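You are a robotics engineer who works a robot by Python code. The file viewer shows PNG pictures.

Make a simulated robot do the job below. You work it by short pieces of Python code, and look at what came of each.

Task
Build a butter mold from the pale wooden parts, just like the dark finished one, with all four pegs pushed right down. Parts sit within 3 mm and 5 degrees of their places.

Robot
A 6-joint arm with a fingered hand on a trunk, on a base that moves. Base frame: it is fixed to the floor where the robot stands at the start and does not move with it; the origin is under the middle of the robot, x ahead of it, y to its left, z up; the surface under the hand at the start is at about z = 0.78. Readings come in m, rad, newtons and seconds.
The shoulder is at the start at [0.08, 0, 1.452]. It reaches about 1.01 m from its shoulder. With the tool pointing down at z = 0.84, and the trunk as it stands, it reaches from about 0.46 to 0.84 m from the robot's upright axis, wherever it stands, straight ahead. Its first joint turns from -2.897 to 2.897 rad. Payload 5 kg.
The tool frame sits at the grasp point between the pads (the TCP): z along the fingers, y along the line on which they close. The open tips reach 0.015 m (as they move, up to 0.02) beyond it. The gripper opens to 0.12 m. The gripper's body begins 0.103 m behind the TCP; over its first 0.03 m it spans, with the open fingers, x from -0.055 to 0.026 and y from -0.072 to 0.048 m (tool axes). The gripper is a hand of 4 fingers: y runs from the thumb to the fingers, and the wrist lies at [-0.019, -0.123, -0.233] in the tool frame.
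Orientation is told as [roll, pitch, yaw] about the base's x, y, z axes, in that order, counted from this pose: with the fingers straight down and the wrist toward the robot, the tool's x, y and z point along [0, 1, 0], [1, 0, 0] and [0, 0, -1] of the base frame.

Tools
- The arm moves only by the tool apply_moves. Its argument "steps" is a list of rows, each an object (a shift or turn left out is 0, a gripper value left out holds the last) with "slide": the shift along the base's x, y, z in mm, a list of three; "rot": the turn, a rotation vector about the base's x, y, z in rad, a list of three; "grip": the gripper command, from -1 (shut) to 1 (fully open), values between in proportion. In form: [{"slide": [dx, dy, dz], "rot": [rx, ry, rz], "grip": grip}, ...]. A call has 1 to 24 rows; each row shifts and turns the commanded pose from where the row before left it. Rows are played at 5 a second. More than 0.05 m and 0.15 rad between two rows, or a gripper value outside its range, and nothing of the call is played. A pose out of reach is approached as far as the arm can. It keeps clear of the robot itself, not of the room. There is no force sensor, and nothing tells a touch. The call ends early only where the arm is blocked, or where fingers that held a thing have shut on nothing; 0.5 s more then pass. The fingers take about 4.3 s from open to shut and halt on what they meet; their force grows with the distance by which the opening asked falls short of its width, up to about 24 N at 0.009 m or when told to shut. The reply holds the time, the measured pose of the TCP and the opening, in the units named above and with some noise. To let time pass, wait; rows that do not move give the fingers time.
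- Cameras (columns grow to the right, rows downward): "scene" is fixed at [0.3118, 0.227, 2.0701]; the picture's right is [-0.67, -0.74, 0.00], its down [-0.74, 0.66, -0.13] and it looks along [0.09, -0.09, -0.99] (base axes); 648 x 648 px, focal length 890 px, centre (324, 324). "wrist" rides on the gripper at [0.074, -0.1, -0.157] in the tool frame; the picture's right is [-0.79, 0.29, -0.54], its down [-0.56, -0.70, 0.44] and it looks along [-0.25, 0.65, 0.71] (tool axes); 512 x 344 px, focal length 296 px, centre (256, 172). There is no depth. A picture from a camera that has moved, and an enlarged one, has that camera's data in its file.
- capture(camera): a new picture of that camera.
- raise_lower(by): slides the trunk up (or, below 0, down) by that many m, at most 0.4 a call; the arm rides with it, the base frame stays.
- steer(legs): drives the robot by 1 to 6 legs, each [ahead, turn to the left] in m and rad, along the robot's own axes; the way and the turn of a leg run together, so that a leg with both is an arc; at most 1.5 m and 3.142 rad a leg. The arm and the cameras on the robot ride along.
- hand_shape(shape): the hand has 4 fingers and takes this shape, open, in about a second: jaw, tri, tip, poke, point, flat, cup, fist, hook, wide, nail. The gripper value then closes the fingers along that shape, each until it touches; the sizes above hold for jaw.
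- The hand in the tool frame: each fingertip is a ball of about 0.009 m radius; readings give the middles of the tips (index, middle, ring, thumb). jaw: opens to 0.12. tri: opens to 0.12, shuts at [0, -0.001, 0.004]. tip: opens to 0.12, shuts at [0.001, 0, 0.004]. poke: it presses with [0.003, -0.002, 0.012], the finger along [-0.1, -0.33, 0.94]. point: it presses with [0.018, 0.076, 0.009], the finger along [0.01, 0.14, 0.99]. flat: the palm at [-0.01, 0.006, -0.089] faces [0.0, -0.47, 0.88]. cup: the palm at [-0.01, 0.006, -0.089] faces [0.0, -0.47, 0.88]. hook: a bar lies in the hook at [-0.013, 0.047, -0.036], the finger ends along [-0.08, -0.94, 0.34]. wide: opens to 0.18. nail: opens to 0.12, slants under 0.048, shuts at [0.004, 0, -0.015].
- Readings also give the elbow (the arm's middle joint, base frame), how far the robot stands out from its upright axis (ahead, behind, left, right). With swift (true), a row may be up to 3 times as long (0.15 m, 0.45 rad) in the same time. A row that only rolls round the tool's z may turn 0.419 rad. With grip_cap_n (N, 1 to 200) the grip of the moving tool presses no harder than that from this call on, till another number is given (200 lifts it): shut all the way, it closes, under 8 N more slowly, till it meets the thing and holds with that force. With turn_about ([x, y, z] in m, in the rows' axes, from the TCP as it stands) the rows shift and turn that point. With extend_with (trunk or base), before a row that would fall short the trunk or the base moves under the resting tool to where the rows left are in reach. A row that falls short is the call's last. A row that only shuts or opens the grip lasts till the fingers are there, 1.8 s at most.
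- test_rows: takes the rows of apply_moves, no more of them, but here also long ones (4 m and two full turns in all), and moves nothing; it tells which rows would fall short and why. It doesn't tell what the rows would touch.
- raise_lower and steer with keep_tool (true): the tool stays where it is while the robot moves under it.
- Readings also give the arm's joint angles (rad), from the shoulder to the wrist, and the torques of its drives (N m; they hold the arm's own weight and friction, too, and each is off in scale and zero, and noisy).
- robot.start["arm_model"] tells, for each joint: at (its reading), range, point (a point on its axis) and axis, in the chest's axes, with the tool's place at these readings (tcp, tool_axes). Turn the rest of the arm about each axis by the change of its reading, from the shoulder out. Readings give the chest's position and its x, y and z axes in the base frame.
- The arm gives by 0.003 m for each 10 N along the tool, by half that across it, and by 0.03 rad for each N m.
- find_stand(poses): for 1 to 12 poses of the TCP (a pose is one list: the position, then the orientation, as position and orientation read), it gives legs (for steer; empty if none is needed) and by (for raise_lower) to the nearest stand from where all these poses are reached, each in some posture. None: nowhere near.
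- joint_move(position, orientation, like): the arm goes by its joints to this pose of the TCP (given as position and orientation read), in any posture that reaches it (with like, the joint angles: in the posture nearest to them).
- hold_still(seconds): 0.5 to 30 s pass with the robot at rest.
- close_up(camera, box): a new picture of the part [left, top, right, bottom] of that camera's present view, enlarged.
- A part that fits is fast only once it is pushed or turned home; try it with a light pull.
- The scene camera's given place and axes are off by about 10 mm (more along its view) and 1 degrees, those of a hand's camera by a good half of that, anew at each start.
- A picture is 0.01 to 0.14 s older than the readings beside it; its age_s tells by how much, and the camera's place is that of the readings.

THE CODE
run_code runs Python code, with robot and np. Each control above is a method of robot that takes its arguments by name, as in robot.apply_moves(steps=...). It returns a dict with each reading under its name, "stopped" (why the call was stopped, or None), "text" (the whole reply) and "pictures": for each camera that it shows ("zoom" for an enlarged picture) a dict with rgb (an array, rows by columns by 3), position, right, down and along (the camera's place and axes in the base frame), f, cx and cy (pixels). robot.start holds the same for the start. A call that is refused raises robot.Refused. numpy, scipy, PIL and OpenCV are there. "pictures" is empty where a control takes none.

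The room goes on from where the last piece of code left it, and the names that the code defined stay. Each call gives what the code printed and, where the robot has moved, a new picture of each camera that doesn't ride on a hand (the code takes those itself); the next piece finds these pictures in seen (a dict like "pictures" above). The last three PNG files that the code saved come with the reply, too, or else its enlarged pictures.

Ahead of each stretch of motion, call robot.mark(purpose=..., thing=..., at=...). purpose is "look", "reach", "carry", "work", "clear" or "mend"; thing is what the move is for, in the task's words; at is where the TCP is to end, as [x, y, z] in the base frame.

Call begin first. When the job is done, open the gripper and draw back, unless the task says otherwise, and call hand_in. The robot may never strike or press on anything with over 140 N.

Request:
begin()

```text
The code runs in /workdir/runs/start0.
t: 0.0
position: [0.6943, 0.1699, 1.0146]
orientation: [0.0, 0.001, 0.0]
opening: 0.1196
shape: jaw
fingertips: [[0.0083, 0.0684, 0.004], [-0.0135, 0.069, 0.0054], [-0.0358, 0.0699, -0.0002], [0.0003, -0.0689, 0.0016]]
joint angles: [-0.297, 0.433, 0.0, 1.702, -0.176, -1.511, 0.25]
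joint torques: [-0.57, 21.5, -0.07, 9.48, -0.52, 1.48, 0.06]
elbow: [0.2777, 0.0581, 1.1022]
trunk travel left (down, up): [-0.731, 0.109]
robot x, y, heading: [0.0017, -0.0018, -0.001]
stands out: [0.786, 0.296, 0.338, 0.338]
chest position: [0.0011, 0.0009, 1.4527]
chest axes: [[1.0, 0.0, -0.0001], [0.0, 1.0, -0.0001], [0.0001, 0.0001, 1.0]]
at 0 s; pictures: scene
```

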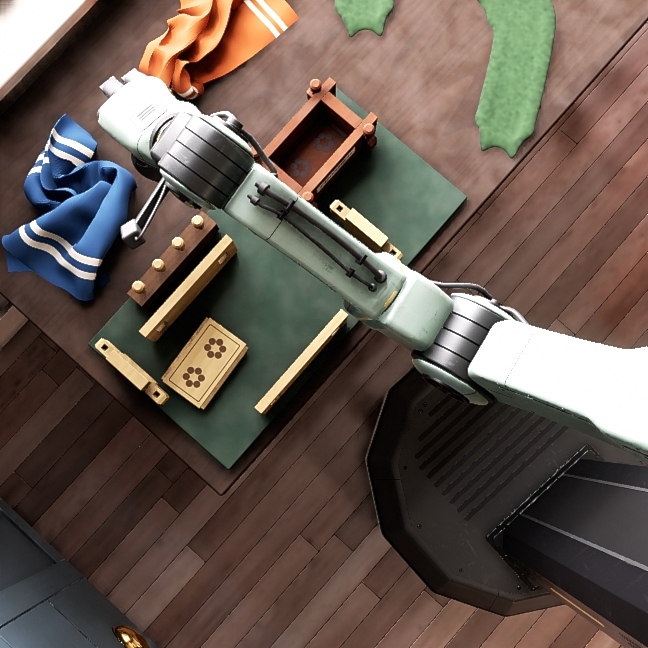

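```python
from PIL import Image
import json
print(robot.start.keys())
print(robot.start['arm_model'])
p=robot.start['pictures']['scene']
print({k:v for k,v in p.items() if k!='rgb'})
def save(p,n):
    Image.fromarray(np.asarray(p['rgb']).astype('uint8')).save(n)
Z={}
for n,b in [('dark',[255,70,395,210]),('parts',[85,290,255,460]),('pegs',[115,205,255,345])]:
    r=robot.close_up(camera='scene',box=b)
    Z[n]=r['pictures']['zoom']
    print(r['text'],{k:v for k,v in Z[n].items() if k!='rgb'},Z[n]['rgb'].shape)
    save(Z[n],n+'.png')
```

```text
dict_keys(['stopped', 'text', 't', 'position', 'orientation', 'opening', 'shape', 'fingertips', 'joint angles', 'joint torques', 'elbow', 'trunk travel left (down, up)', 'robot x, y, heading', 'stands out', 'chest position', 'chest axes', 'pictures', 'arm_model'])
{'at': [-0.29688, 0.43197, 0.0, 1.70222, -0.17698, -1.51076, 0.25028], 'range': [[-2.86234, 2.86234], [-1.15192, 2.16421], [0.0, 0.0], [0.03491, 2.56563], [-2.86234, 2.86234], [-2.00713, 2.00713], [-3.00197, 3.00197]], 'point': [[0.0799, -0.0001, 0.1051], [0.0799, -0.0001, 0.0001], [0.1288, 0.0149, -0.1108], [0.2765, 0.0601, -0.3534], [0.3842, 0.093, -0.328], [0.5711, 0.1502, -0.2046], [0.6132, 0.1502, -0.2605]], 'axis': [[0.0001, 0.0001, -1.0], [0.2925, -0.9563, 0.0], [0.0, 0.0, 0.0], [0.2925, -0.9563, 0.0], [0.8084, 0.2472, 0.5341], [0.198, -0.9688, 0.1488], [0.6018, 0.0003, -0.7987]], 'slides': [False, False, False, False, False, False, False], 'tcp': [0.694, 0.1697, -0.4376], 'tool_axes': [[-0.0002, 1.0, 0.0002], [1.0, 0.0002, -0.0001], [-0.0001, 0.0002, -1.0]]}
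{'position': array([0.3118, 0.227 , 2.0701]), 'right': array([-0.6697, -0.7426,  0.    ]), 'down': array([-0.7366,  0.6642, -0.1276]), 'along': array([ 0.0948, -0.0855, -0.9918]), 'f': 890.2, 'cx': 324.0, 'cy': 324.0, 'age_s': 0.097}
4.63 times; it has an f, cx and cy of its own {'position': array([0.3118, 0.227 , 2.0701]), 'right': array([-0.6697, -0.7426,  0.    ]), 'down': array([-0.7366,  0.6642, -0.1276]), 'along': array([ 0.0948, -0.0855, -0.9918]), 'f': 4120.3, 'cx': 319.4, 'cy': 1175.7, 'age_s': 0.097} (648, 648, 3)
3.81 times; it has an f, cx and cy of its own {'position': array([0.3118, 0.227 , 2.0701]), 'right': array([-0.6697, -0.7426,  0.    ]), 'down': array([-0.7366,  0.6642, -0.1276]), 'along': array([ 0.0948, -0.0855, -0.9918]), 'f': 3393.2, 'cx': 911.0, 'cy': 129.6, 'age_s': 0.097} (648, 648, 3)
4.63 times; it has an f, cx and cy of its own {'position': array([0.3118, 0.227 , 2.0701]), 'right': array([-0.6697, -0.7426,  0.    ]), 'down': array([-0.7366,  0.6642, -0.1276]), 'along': array([ 0.0948, -0.0855, -0.9918]), 'f': 4120.3, 'cx': 967.4, 'cy': 550.8, 'age_s': 0.097} (648, 648, 3)
at 0 s; pictures: dark.png, parts.png, pegs.png
```

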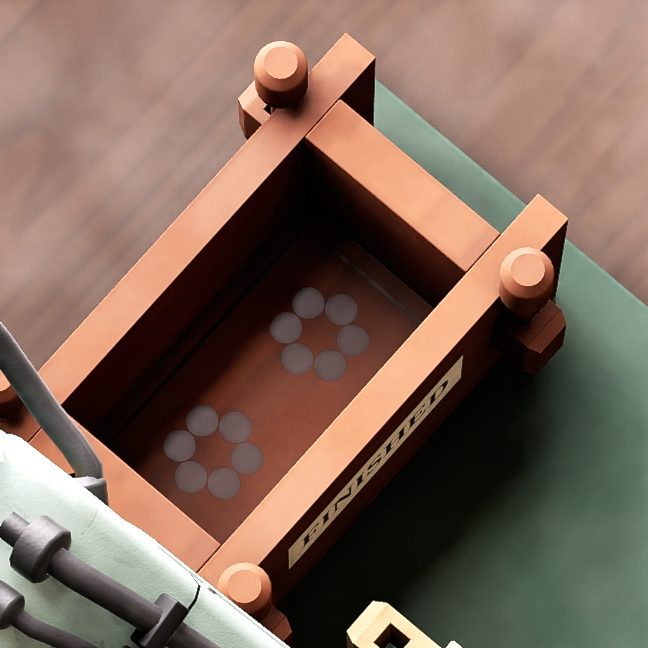

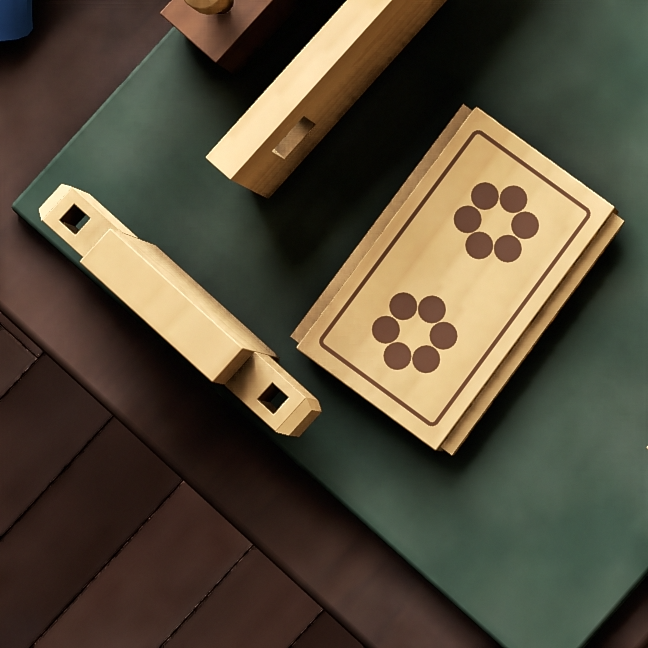

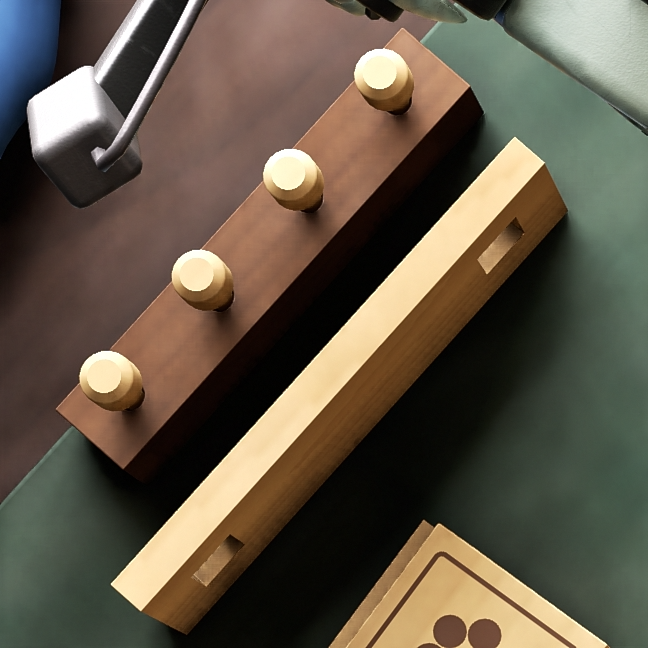

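```python
for n,b in [('side2',[240,295,370,425]),('end2',[315,180,415,280])]:
    r=robot.close_up(camera='scene',box=b)
    Z[n]=r['pictures']['zoom']
    save(Z[n],n+'.png')
r=robot.capture(camera='wrist')
W0=r['pictures']['wrist']
print({k:v for k,v in W0.items() if k!='rgb'})
Image.fromarray(W0['rgb']).resize((1024,688),Image.LANCZOS).save('w0.png')
```

```text
{'position': array([0.593 , 0.2446, 1.1709]), 'right': array([ 0.2886, -0.7898,  0.5413]), 'down': array([-0.7   , -0.5598, -0.4435]), 'along': array([ 0.6532, -0.2508, -0.7143]), 'f': 296.0, 'cx': 256.0, 'cy': 172.0, 'age_s': 0.098}
at 0 s; pictures: side2.png, end2.png, w0.png
```

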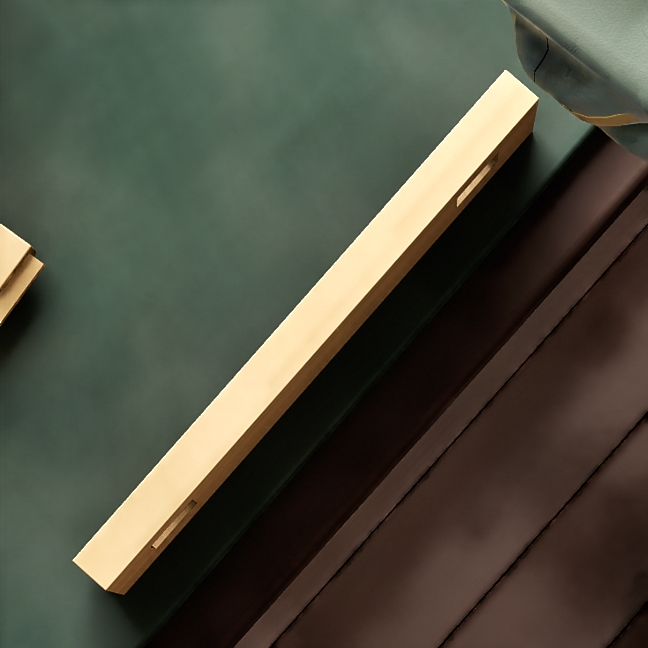

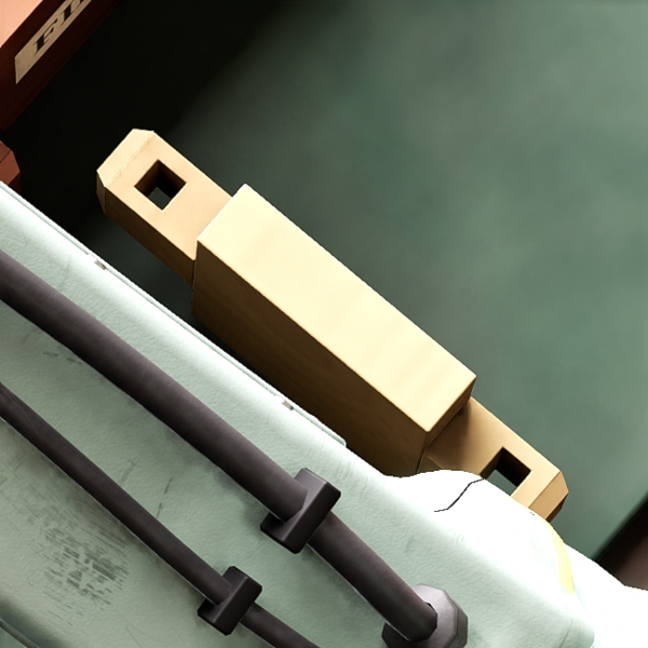

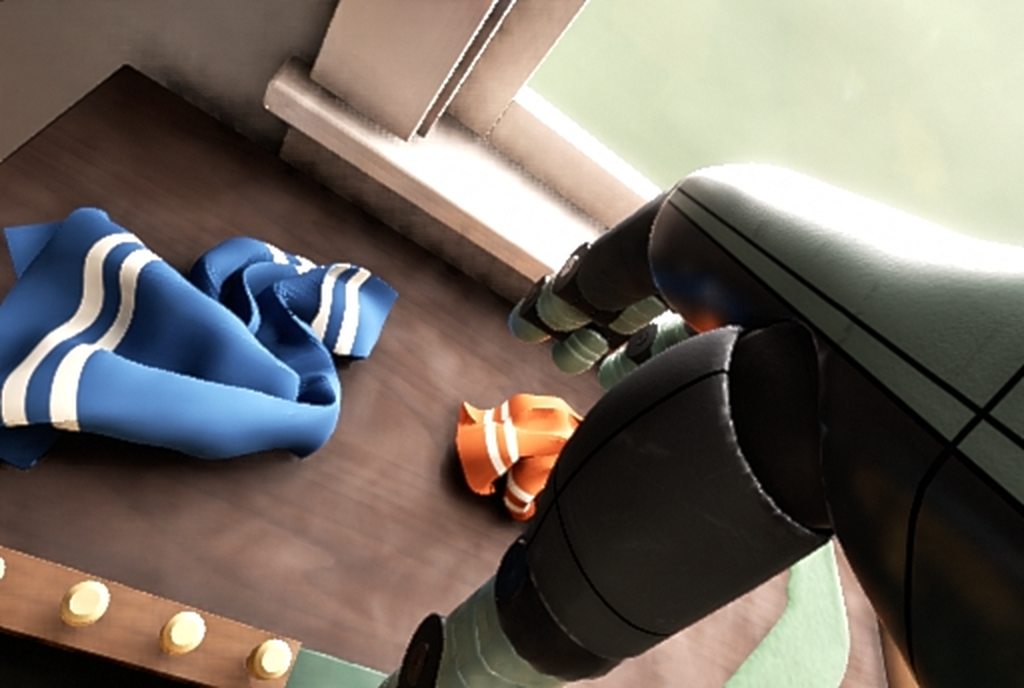

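```python
def ray(p,u,v):
    d=p['along']+p['right']*(u-p['cx'])/p['f']+p['down']*(v-p['cy'])/p['f']
    return np.array(p['position']),d
def onz(p,u,v,z):
    o,d=ray(p,u,v); return o+d*(z-o[2])/d[2]
def proj(p,X):
    X=np.asarray(X)-p['position']
    w=X@p['along']
    return np.stack([p['cx']+p['f']*(X@p['right'])/w,p['cy']+p['f']*(X@p['down'])/w],-1)
np.set_printoptions(precision=4,suppress=True,linewidth=150)
S0=robot.start['pictures']['scene']
print('mat',[onz(S0,*q,0.785) for q in [(88,344),(229,468),(467,198),(340,88)]])
for z in (0.785,0.85):
    print(z)
    print('side1 top',[onz(Z['pegs'],*q,z) for q in [(111,584),(142,611),(545,164),(515,137)]])
    print('side1 bot',[onz(Z['pegs'],*q,z) for q in [(187,634),(568,211)]])
    print('side2 top',[onz(Z['side2'],*q,z) for q in [(73,561),(106,590),(539,98),(506,70)]])
    print('side2 bot',[onz(Z['side2'],*q,z) for q in [(124,595),(533,132)]])
def bright(p,g=0.5):
    a=(np.asarray(p['rgb'])/255.)**g
    return Image.fromarray((a*255).astype('uint8'))
for n,b in [('darkz',[275,85,383,193]),('s1z',[130,245,238,353]),('basez',[150,308,258,416])]:
    r=robot.close_up(camera='scene',box=b)
    Z[n]=r['pictures']['zoom']
    bright(Z[n],0.55).resize((1100,1100),Image.LANCZOS).save(n+'.png')
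```

```text
mat [array([0.6423, 0.3902, 0.785 ]), array([0.3716, 0.3554, 0.785 ]), array([ 0.4325, -0.1673,  0.785 ]), array([ 0.6848, -0.1418,  0.785 ])]
0.785
side1 top [array([0.607, 0.323, 0.785]), array([0.594 , 0.3214, 0.785 ]), array([0.6169, 0.1329, 0.785 ]), array([0.6299, 0.1342, 0.785 ])]
side1 bot [array([0.579 , 0.3156, 0.785 ]), array([0.6005, 0.1376, 0.785 ])]
side2 top [array([0.4115, 0.2714, 0.785 ]), array([0.3989, 0.2699, 0.785 ]), array([0.4213, 0.0809, 0.785 ]), array([0.4339, 0.0825, 0.785 ])]
side2 bot [array([0.3943, 0.267 , 0.785 ]), array([0.415 , 0.0889, 0.785 ])]
0.85
side1 top [array([0.5921, 0.3182, 0.85  ]), array([0.5797, 0.3166, 0.85  ]), array([0.6014, 0.1377, 0.85  ]), array([0.6138, 0.1389, 0.85  ])]
side1 bot [array([0.5655, 0.3111, 0.85  ]), array([0.5859, 0.1421, 0.85  ])]
side2 top [array([0.4064, 0.2692, 0.85  ]), array([0.3945, 0.2677, 0.85  ]), array([0.4157, 0.0883, 0.85  ]), array([0.4277, 0.0898, 0.85  ])]
side2 bot [array([0.3901, 0.2649, 0.85  ]), array([0.4098, 0.0959, 0.85  ])]
at 0 s; pictures: darkz.png, s1z.png, basez.png
```

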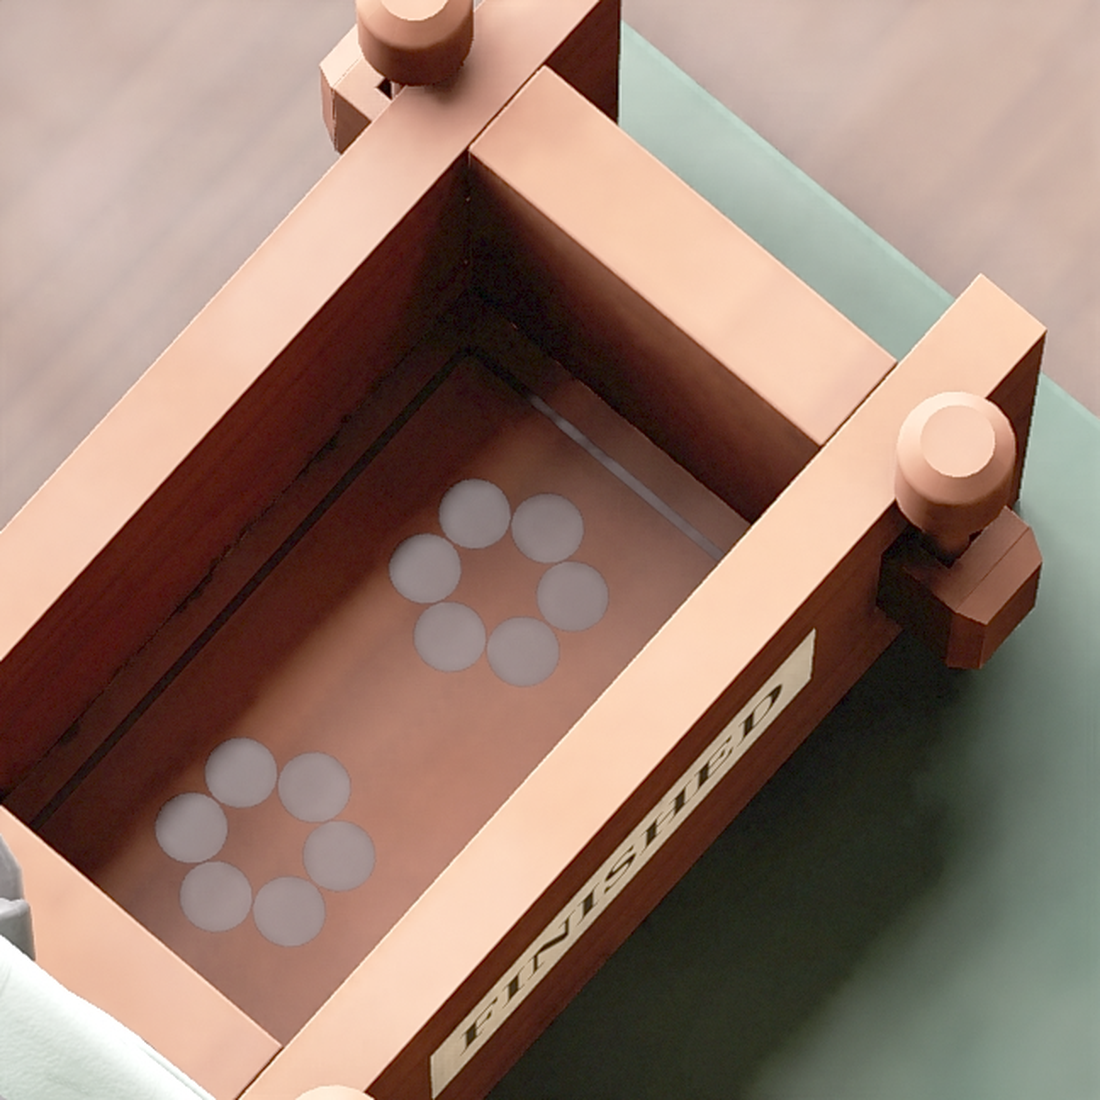

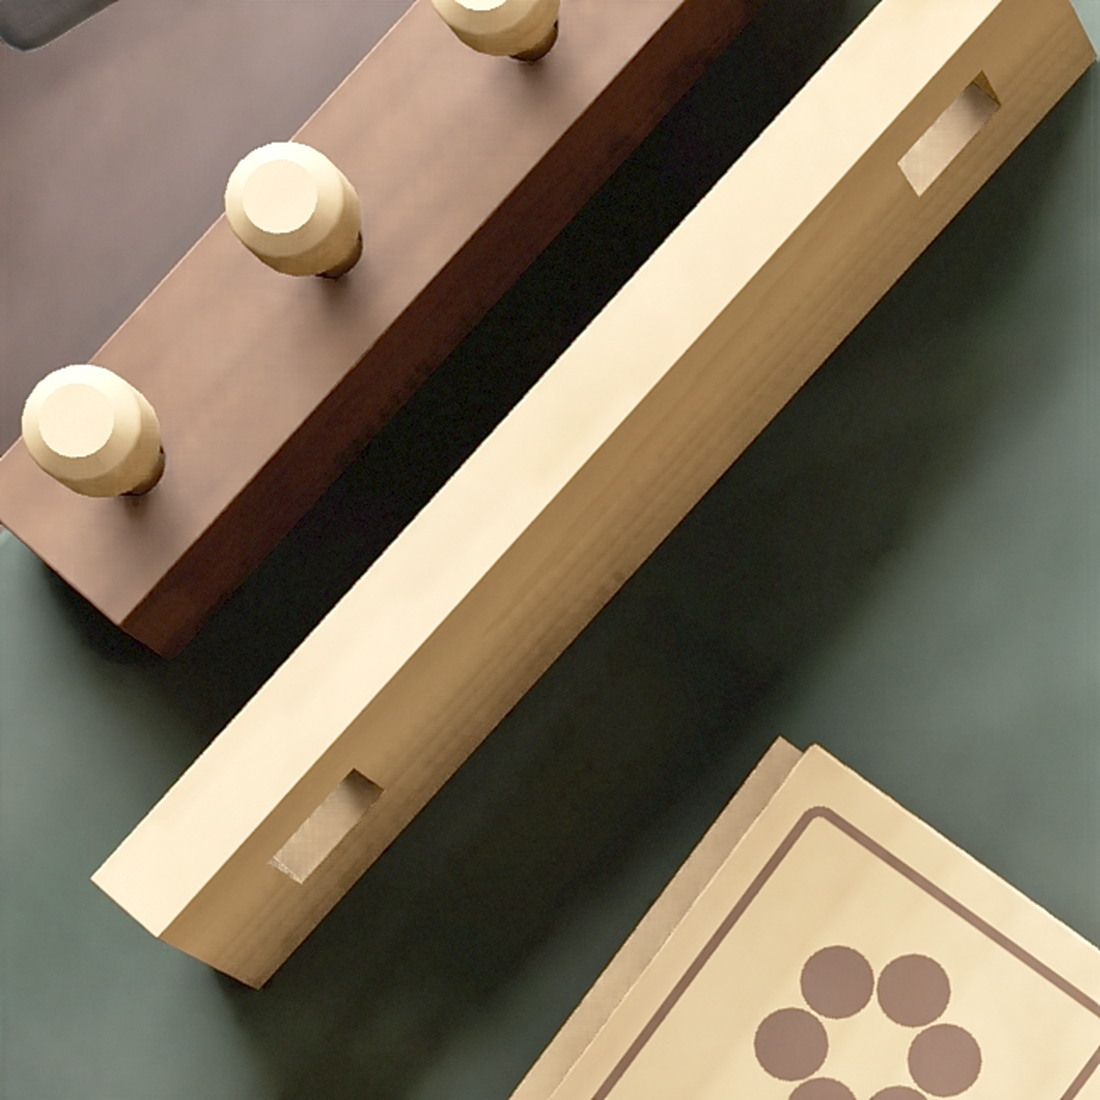

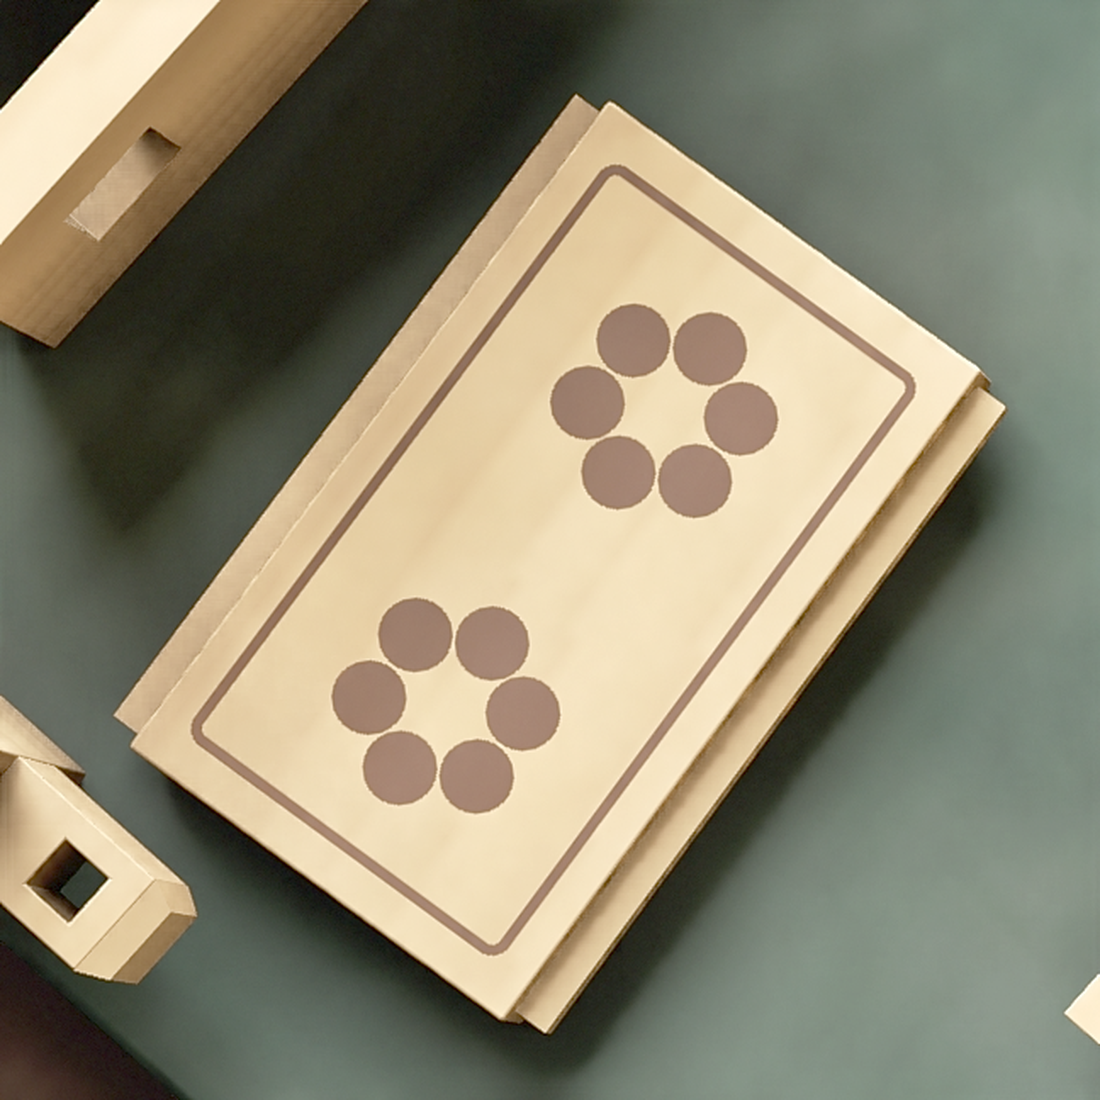

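```python
for n,b in [('s2a',[248,365,302,419]),('s2b',[300,303,354,357]),('s1a',[132,295,186,349])]:
    r=robot.close_up(camera='scene',box=b)
    Z[n]=r['pictures']['zoom']
    print(r['text'])
    bright(Z[n],0.6).resize((1000,1000),Image.LANCZOS).save(n+'.png')
```

```text
12.00 times; it has an f, cx and cy of its own
12.00 times; it has an f, cx and cy of its own
12.00 times; it has an f, cx and cy of its own
at 0 s; pictures: s2a.png, s2b.png, s1a.png
```

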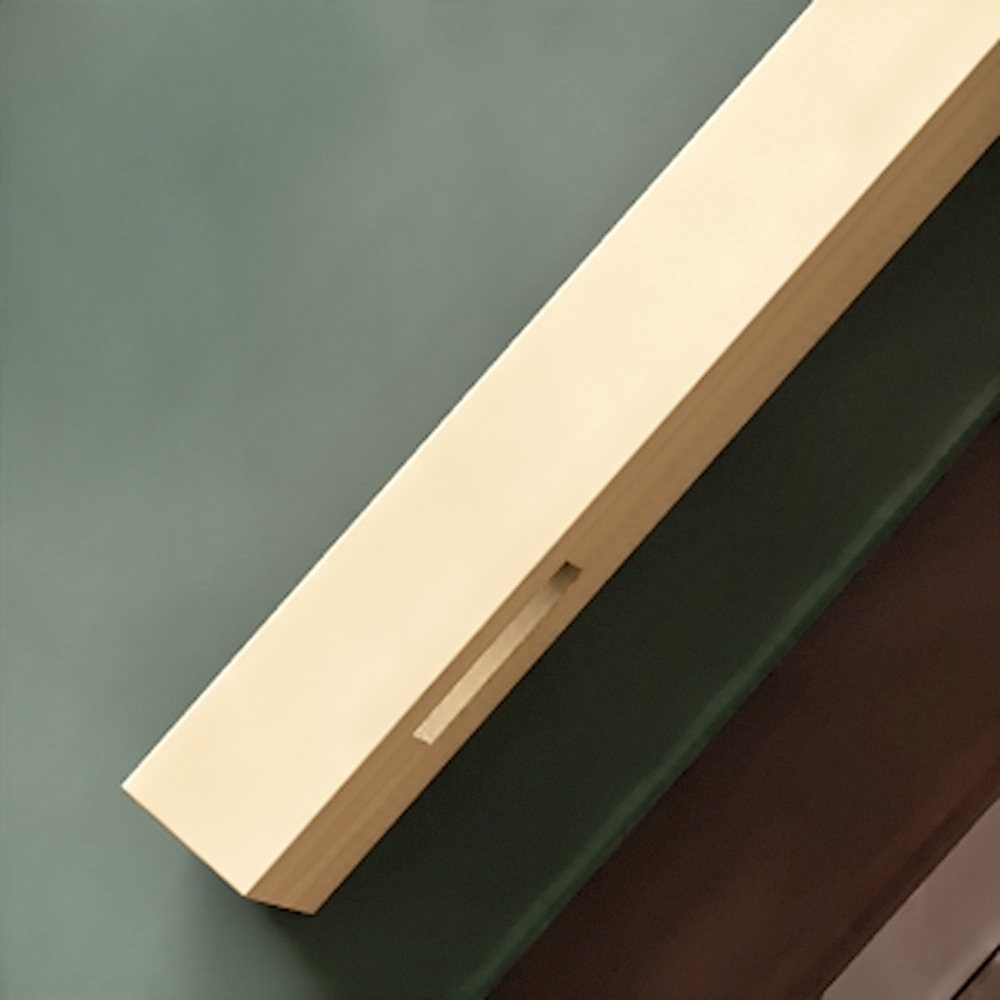

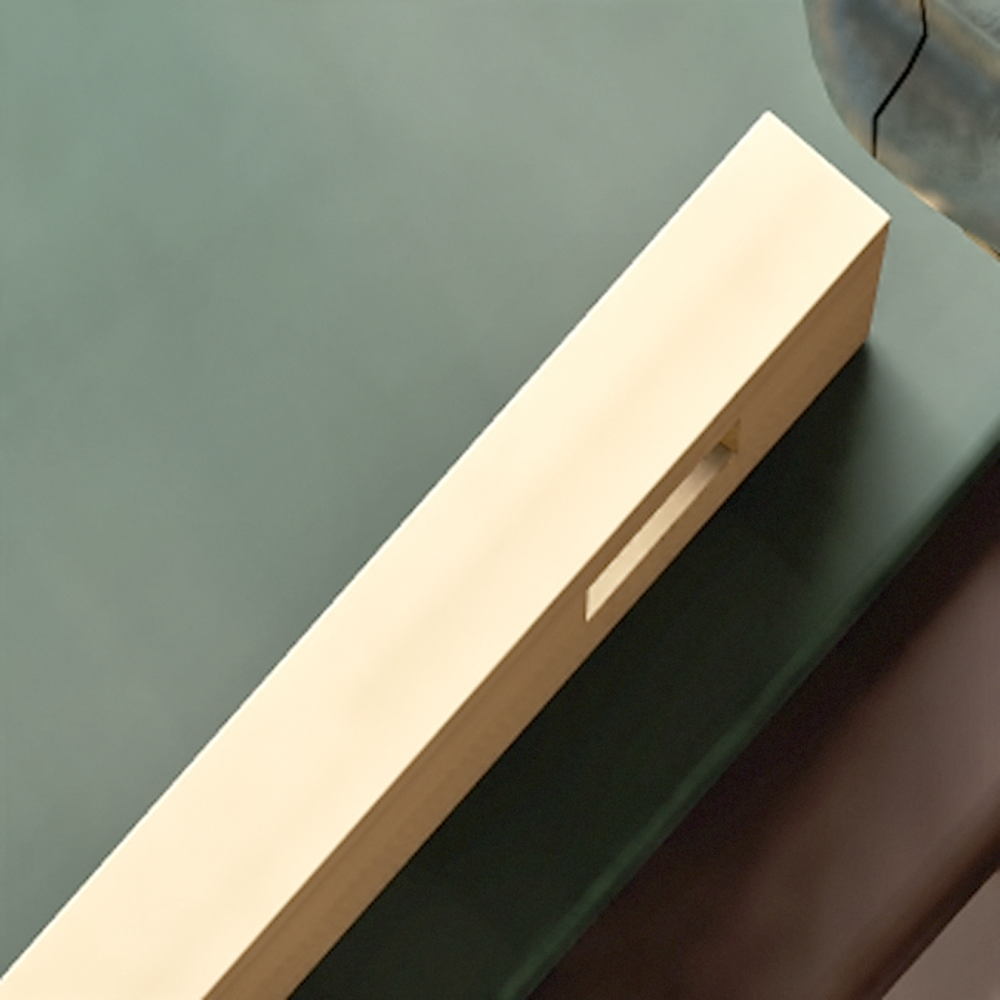

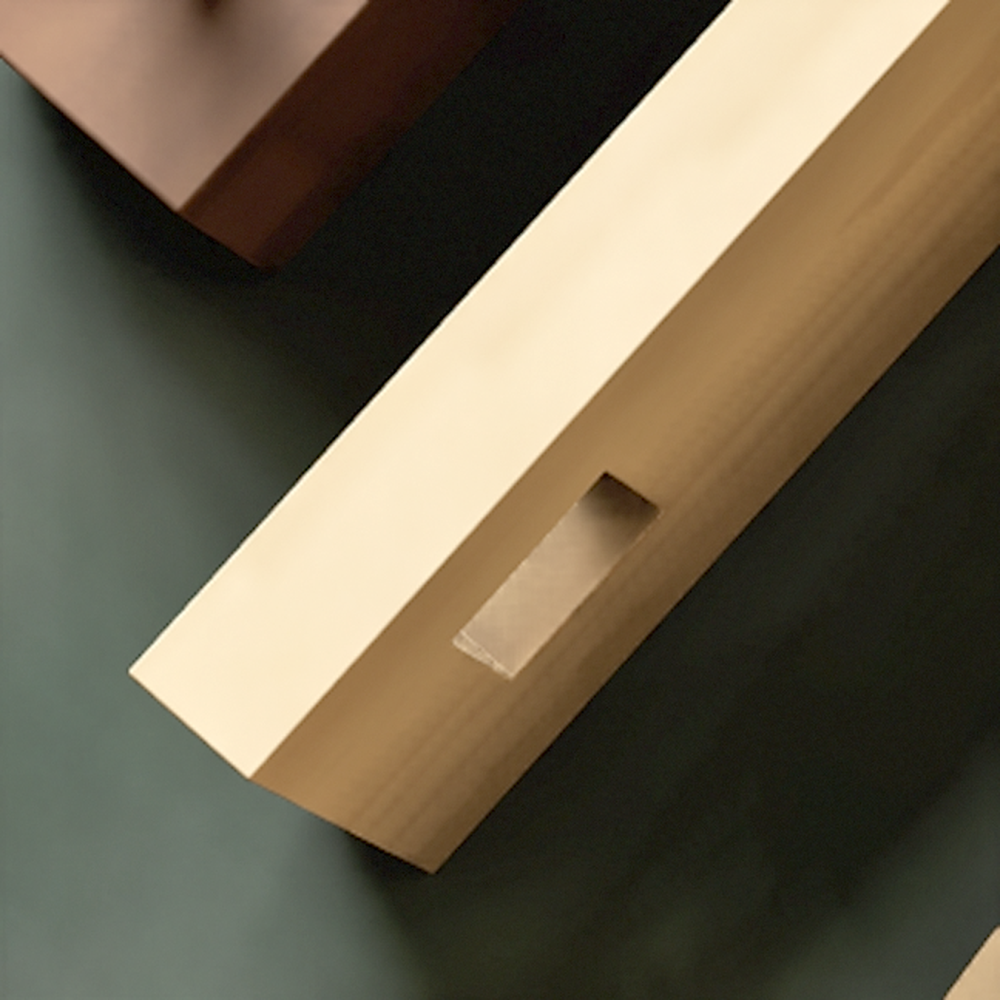

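```python
for n,b in [('e1z',[88,328,176,416]),('e2z',[322,188,410,276]),('pegz',[120,208,220,308])]:
    r=robot.close_up(camera='scene',box=b)
    Z[n]=r['pictures']['zoom']
    bright(Z[n],0.8).resize((1296,1296),Image.LANCZOS).save(n+'.png')
print(r.keys())
```

```text
dict_keys(['stopped', 'text', '6.48 times; it has an f, cx and cy of its own', 'pictures'])
at 0 s; pictures: e1z.png, e2z.png, pegz.png
```

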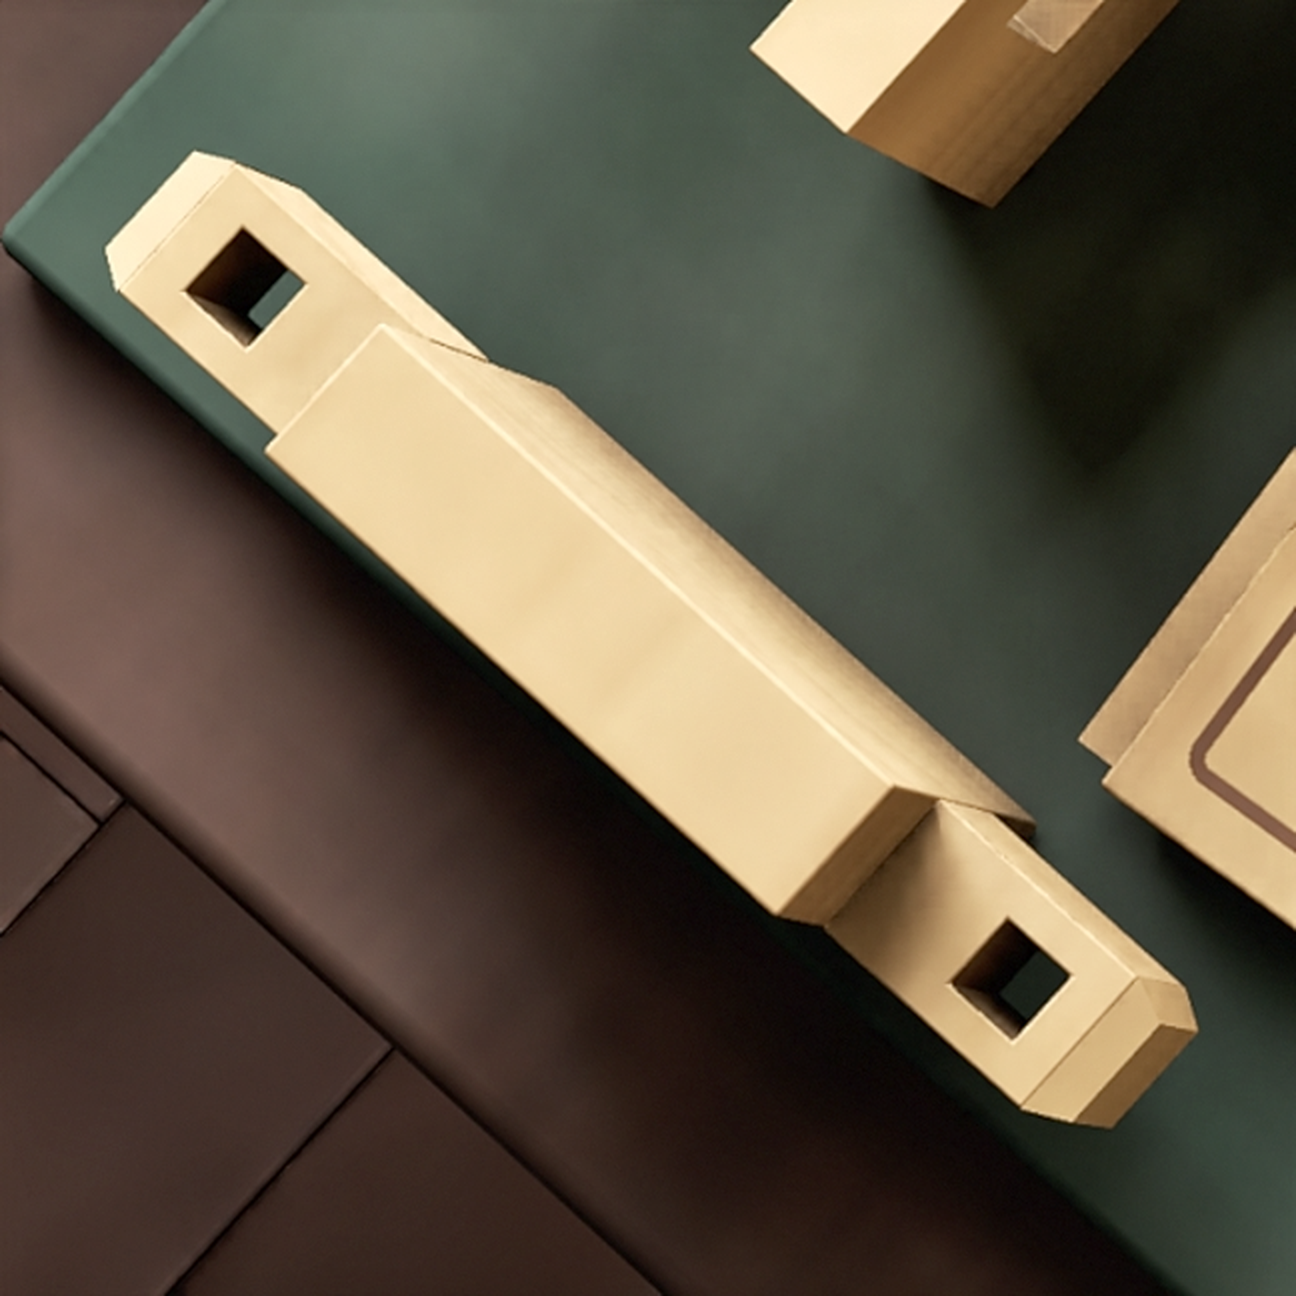

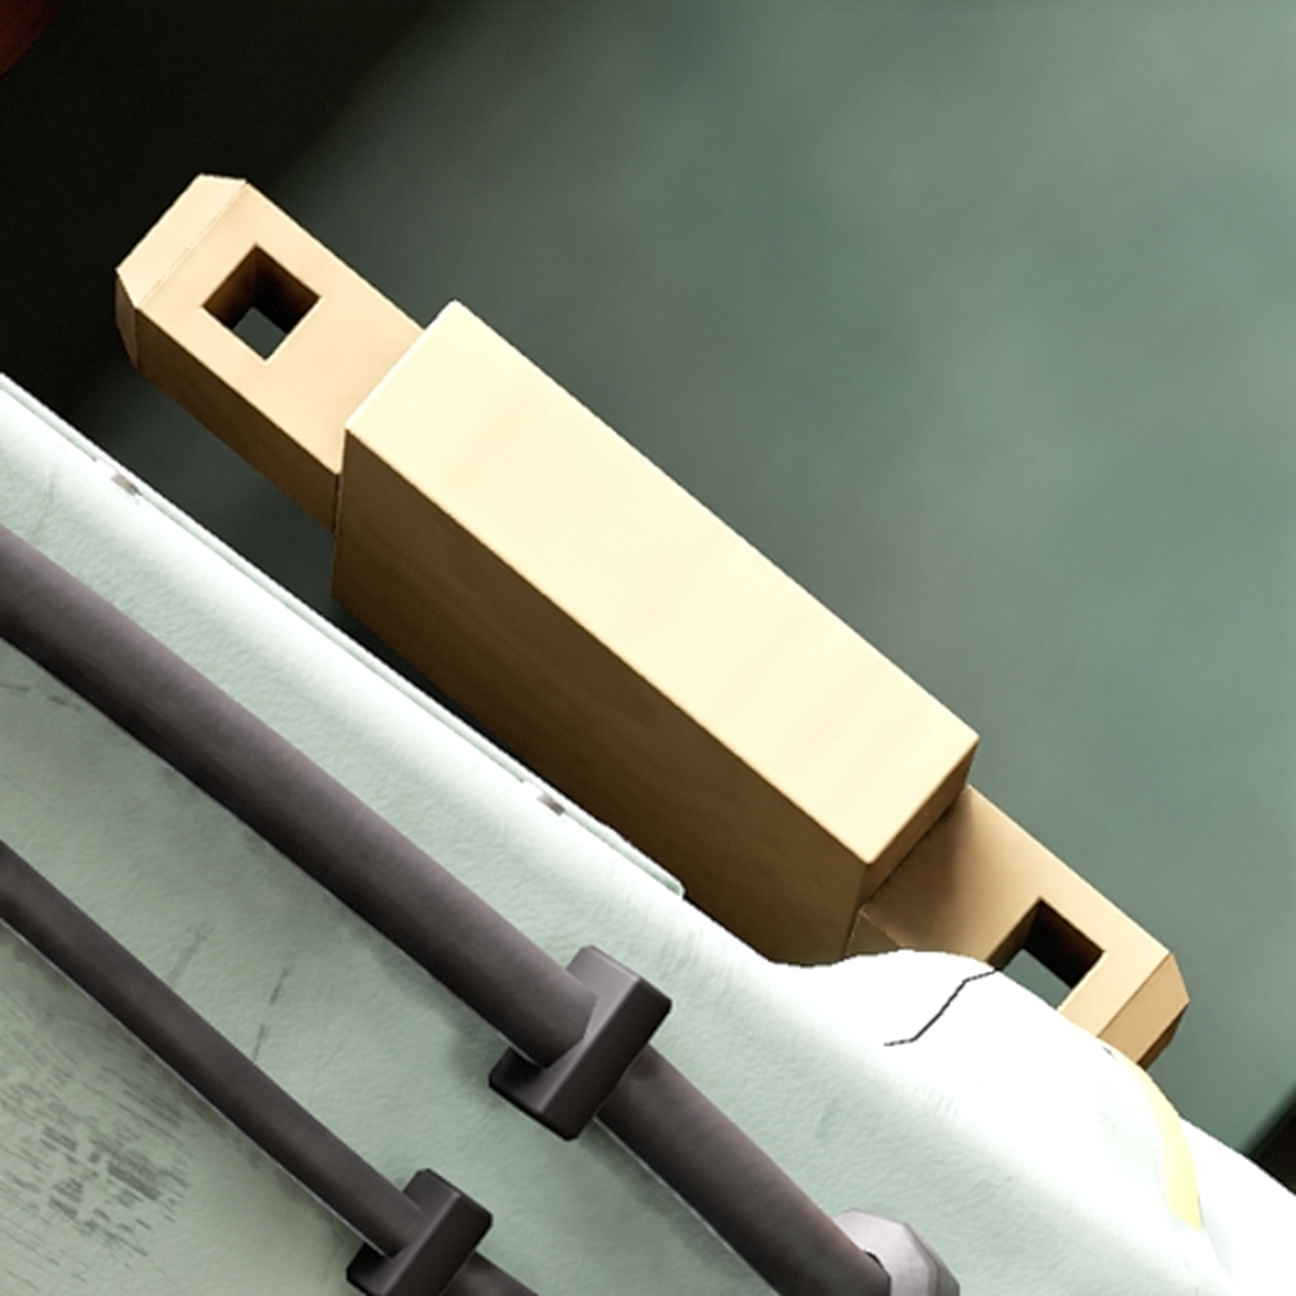

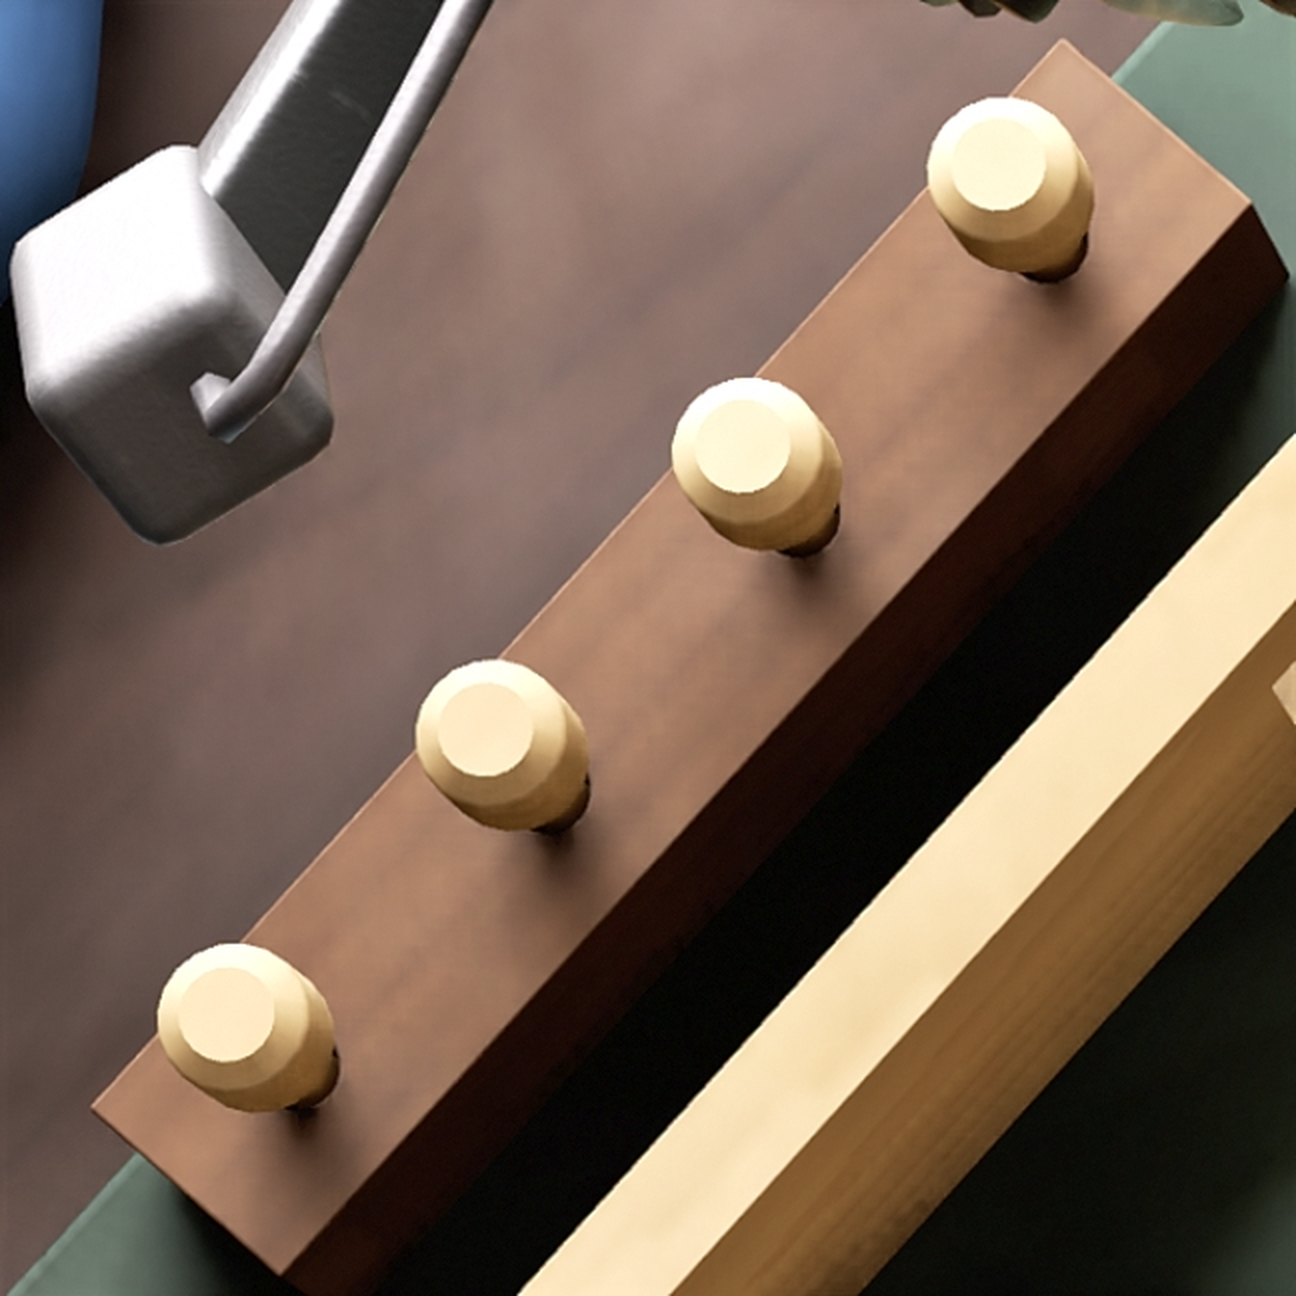

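```python
from scipy.optimize import least_squares
from scipy.spatial.transform import Rotation as Rot
from scipy import ndimage as ndi
import cv2
def Rz(a): return Rot.from_rotvec([0,0,a]).as_matrix()
P=dict(z0=0.783,L=.18,T=.012,H=.07,M=.064,mw=.018,mz0=.03,mz1=.052,W=.064,E=.016,tl=.03,ch=.004,cs=.002,tw=.016,tz0=.03,tz1=.05,hx=.049,hs=.008,
 BL=.11,BW=.063,BH=.016,tg=.005,gz0=.005,gz1=.01,TL=.108,
 s1x=.596,s1y=.228,s1a=.12,s2x=.411,s2y=.179,s2a=.12,e1x=.545,e1y=.37,e1a=0,e2x=.5,e2y=-.02,e2a=0.03,bx=.5,by=.28,ba=.22,
 c0=0,c1=0,c2=0,c3=0,c4=0,c5=0,w0=0,w1=0,w2=0,w3=0,w4=0,w5=0)
def cam(p,P):
    q=dict(p); 
    R=np.stack([p['right'],p['down'],p['along']],1)
    U,_,Vt=np.linalg.svd(R); R=U@Vt
    if p['position'][2]>1.9:
        R=Rot.from_rotvec([P['c3'],P['c4'],P['c5']]).as_matrix()@R
        q['position']=p['position']+np.array([P['c0'],P['c1'],P['c2']])
    else:
        q['position']=p['position']+R@np.array([P['w0'],P['w1'],P['w2']])
        R=R@Rot.from_rotvec([P['w3'],P['w4'],P['w5']]).as_matrix()
    q['right'],q['down'],q['along']=R.T
    return q
def pose(P,o):
    R=Rz(P[o+'a'])@Rot.from_rotvec([P.get(o+'rx',0),P.get(o+'ry',0),0]).as_matrix()
    return R,np.array([P[o+'x'],P[o+'y'],P['z0']+P.get(o+'z',0)])
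OBS=[]
def add(pic,sc,o,lst):
    for e,uv in lst: OBS.append((pic,o,compile(e,'e','eval'),np.array(uv)/sc,e))
add(Z['e1z'],2,'e1',[('W/2,E/2,H',(266,449)),('W/2,-E/2,H',(383,323)),('-W/2,-E/2,H',(895,785)),('-W/2,E/2,H',(778,914)),('W/2,-E/2,0',(555,387)),('-W/2,-E/2,0',(1036,822)),
('W/2+tl-ch,tw/2,tz1',(119,289)),('W/2+tl-ch,-tw/2,tz1',(234,163)),('-W/2-tl+ch,-tw/2,tz1',(1137,977)),('-W/2-tl+ch,tw/2,tz1',(1022,1105)),
('W/2+tl,tw/2-cs,tz1-cs',(105,250)),('W/2+tl,-tw/2+cs,tz1-cs',(194,152)),('-W/2-tl,-tw/2+cs,tz1-cs',(1163,1024)),('-W/2-tl,tw/2-cs,tz1-cs',(1074,1121)),
('-W/2-tl,-tw/2+cs,tz0+cs',(1198,1030)),('-W/2-tl,tw/2-cs,tz0+cs',(1112,1128)),('W/2+tl-ch,-tw/2,tz0',(300,189)),('-W/2,-tw/2,tz0',(992,813)),('-W/2,-tw/2,tz1',(941,801)),
('hx+hs/2,-hs/2,tz1',(244,226)),('hx+hs/2,hs/2,tz1',(185,291)),('hx-hs/2,hs/2,tz1',(248,349)),('hx-hs/2,-hs/2,tz1',(306,284)),
('-hx+hs/2,-hs/2,tz1',(1008,917)),('-hx+hs/2,hs/2,tz1',(949,983)),('-hx-hs/2,hs/2,tz1',(1013,1041)),('-hx-hs/2,-hs/2,tz1',(1072,975))])
add(Z['e2z'],2,'e2',[('W/2,E/2,H',(344,429)),('W/2,-E/2,H',(455,299)),('-W/2,-E/2,H',(980,737)),('-W/2,E/2,H',(870,866)),('W/2,E/2,0',(330,597)),
('W/2+tl-ch,tw/2,tz1',(136,308)),('W/2+tl-ch,-tw/2,tz1',(246,180)),('-W/2-tl+ch,-tw/2,tz1',(1171,951)),('W/2+tl,tw/2-cs,tz1-cs',(117,271)),('W/2+tl,-tw/2+cs,tz1-cs',(202,174)),
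('-W/2-tl,-tw/2+cs,tz1-cs',(1189,999)),('W/2+tl-ch,tw/2,tz0',(137,368)),('W/2,tw/2,tz0',(333,530)),('W/2,tw/2,tz1',(338,475)),
('hx+hs/2,-hs/2,tz1',(257,243)),('hx+hs/2,hs/2,tz1',(202,306)),('hx-hs/2,hs/2,tz1',(266,361)),('hx-hs/2,-hs/2,tz1',(321,297)),('-hx+hs/2,-hs/2,tz1',(1041,897)),('-hx-hs/2,-hs/2,tz1',(1105,951))])
add(Z['pegs'],1,'s1',[('T/2,L/2,H',(111,584)),('-T/2,L/2,H',(142,611)),('-T/2,-L/2,H',(545,164)),('T/2,-L/2,H',(515,137)),('-T/2,L/2,0',(187,634)),('-T/2,-L/2,0',(568,211))])
add(Z['s1a'],1000/648,'s1',[('T/2,L/2,H',(127,671)),('-T/2,L/2,H',(249,779)),('-T/2,L/2,0',(433,874)),('-T/2,M+mw/2,mz1',(452,642)),('-T/2,M-mw/2,mz1',(606,471)),('-T/2,M-mw/2,mz0',(661,508)),('-T/2,M+mw/2,mz0',(510,680))])
add(Z['s1z'],1100/648,'s1',[('-T/2,-M+mw/2,mz1',(897,164)),('-T/2,-M-mw/2,mz1',(984,69)),('-T/2,-M-mw/2,mz0',(1002,104)),('-T/2,-M+mw/2,mz0',(919,198))])
add(Z['s2a'],1000/648,'s2',[('T/2,L/2,H',(121,786)),('-T/2,L/2,H',(245,896)),('-T/2,L/2,0',(314,914))])
add(Z['s2b'],1000/648,'s2',[('T/2,-L/2,H',(768,110)),('-T/2,-L/2,H',(891,218)),('-T/2,-L/2,0',(868,341))])
add(Z['basez'],1100/648,'b',[('BW/2,BL/2,BH',(131,746)),('BW/2,-BL/2,BH',(610,100)),('-BW/2,-BL/2,BH',(981,372)),('-BW/2,BL/2,BH',(503,1019)),
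('BW/2+tg,TL/2,gz1',(114,715)),('BW/2+tg,-TL/2,gz1',(577,94)),('-BW/2-tg,-TL/2,gz1',(1004,406)),('-BW/2-tg,TL/2,gz1',(545,1032)),('-BW/2,-BL/2,0',(992,384))])
def fitpts(keys,prior={}):
    def f(x):
        Q=dict(P); Q.update(zip(keys,x)); r=[]; C={}
        for pic,o,e,uv,_ in OBS:
            if id(pic) not in C: C[id(pic)]=cam(pic,Q)
            R,t=pose(Q,o); r+=list((proj(C[id(pic)],R@np.array(eval(e,{},Q))+t)-uv)*5000/pic['f'])
        r+=[(Q[k]-m)/s for k,(m,s) in prior.items()]
        return np.array(r)
    s=least_squares(f,[P[k] for k in keys],x_scale=0.001,loss='soft_l1')
    P.update(zip(keys,s.x)); sd=np.sqrt(np.diag(np.linalg.pinv(s.jac.T@s.jac)))*np.std(s.fun)
    print('rms',np.std(s.fun)); print({k:(round(P[k]*1000,1),round(d*1000,1)) for k,d in zip(keys,sd)})
P={k:float(v) for k,v in P.items()}
keys=[k for k in P if k not in('z0','c0','c1','c2','c5','gz0') and not (k[0]=='w')]
fitpts(keys)
```

```text
rms 0.4902500691076385
{'L': (np.float64(179.7), np.float64(0.1)), 'T': (np.float64(12.3), np.float64(0.1)), 'H': (np.float64(71.1), np.float64(0.4)), 'M': (np.float64(64.7), np.float64(0.1)), 'mw': (np.float64(17.6), np.float64(0.1)), 'mz0': (np.float64(26.9), np.float64(0.5)), 'mz1': (np.float64(51.3), np.float64(0.5)), 'W': (np.float64(65.2), np.float64(0.1)), 'E': (np.float64(16.1), np.float64(0.1)), 'tl': (np.float64(29.8), np.float64(0.1)), 'ch': (np.float64(4.2), np.float64(0.1)), 'cs': (np.float64(1.9), np.float64(0.1)), 'tw': (np.float64(16.2), np.float64(0.1)), 'tz0': (np.float64(26.7), np.float64(0.5)), 'tz1': (np.float64(51.3), np.float64(0.4)), 'hx': (np.float64(49.3), np.float64(0.0)), 'hs': (np.float64(8.2), np.float64(0.0)), 'BL': (np.float64(112.0), np.float64(0.2)), 'BW': (np.float64(65.1), np.float64(0.2)), 'BH': (np.float64(18.3), np.float64(1.3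)), 'tg': (np.float64(5.2), np.float64(0.1)), 'gz1': (np.float64(14.3), np.float64(1.3)), 'TL': (np.float64(108.4), np.float64(0.2)), 's1x': (np.float64(590.0), np.float64(1.7)), 's1y': (np.float64(237.2), np.float64(1.0)), 's1a': (np.float64(118.7), np.float64(0.5)), 's2x': (np.float64(405.1), np.float64(1.6)), 's2y': (np.float64(188.3), np.float64(1.0)), 's2a': (np.float64(116.9), np.float64(0.6)), 'e1x': (np.float64(555.5), np.float64(1.7)), 'e1y': (np.float64(373.7), np.float64(1.0)), 'e1a': (np.float64(113.7), np.float64(0.5)), 'e2x': (np.float64(482.9), np.float64(1.7)), 'e2y': (np.float64(-3.6), np.float64(1.0)), 'e2a': (np.float64(129.3), np.float64(0.7)), 'bx': (np.float64(499.9), np.float64(1.7)), 'by': (np.float64(291.3), np.float64(1.0)), 'ba': (np.float64(210.4), np.float64(0.7)), 'c3': (np.float64(7.6), np.float64(0.8)), 'c4': (np.float64(4.6), np.float64(1.3))}
at 0 s; pictures: none, as the robot has not moved
```

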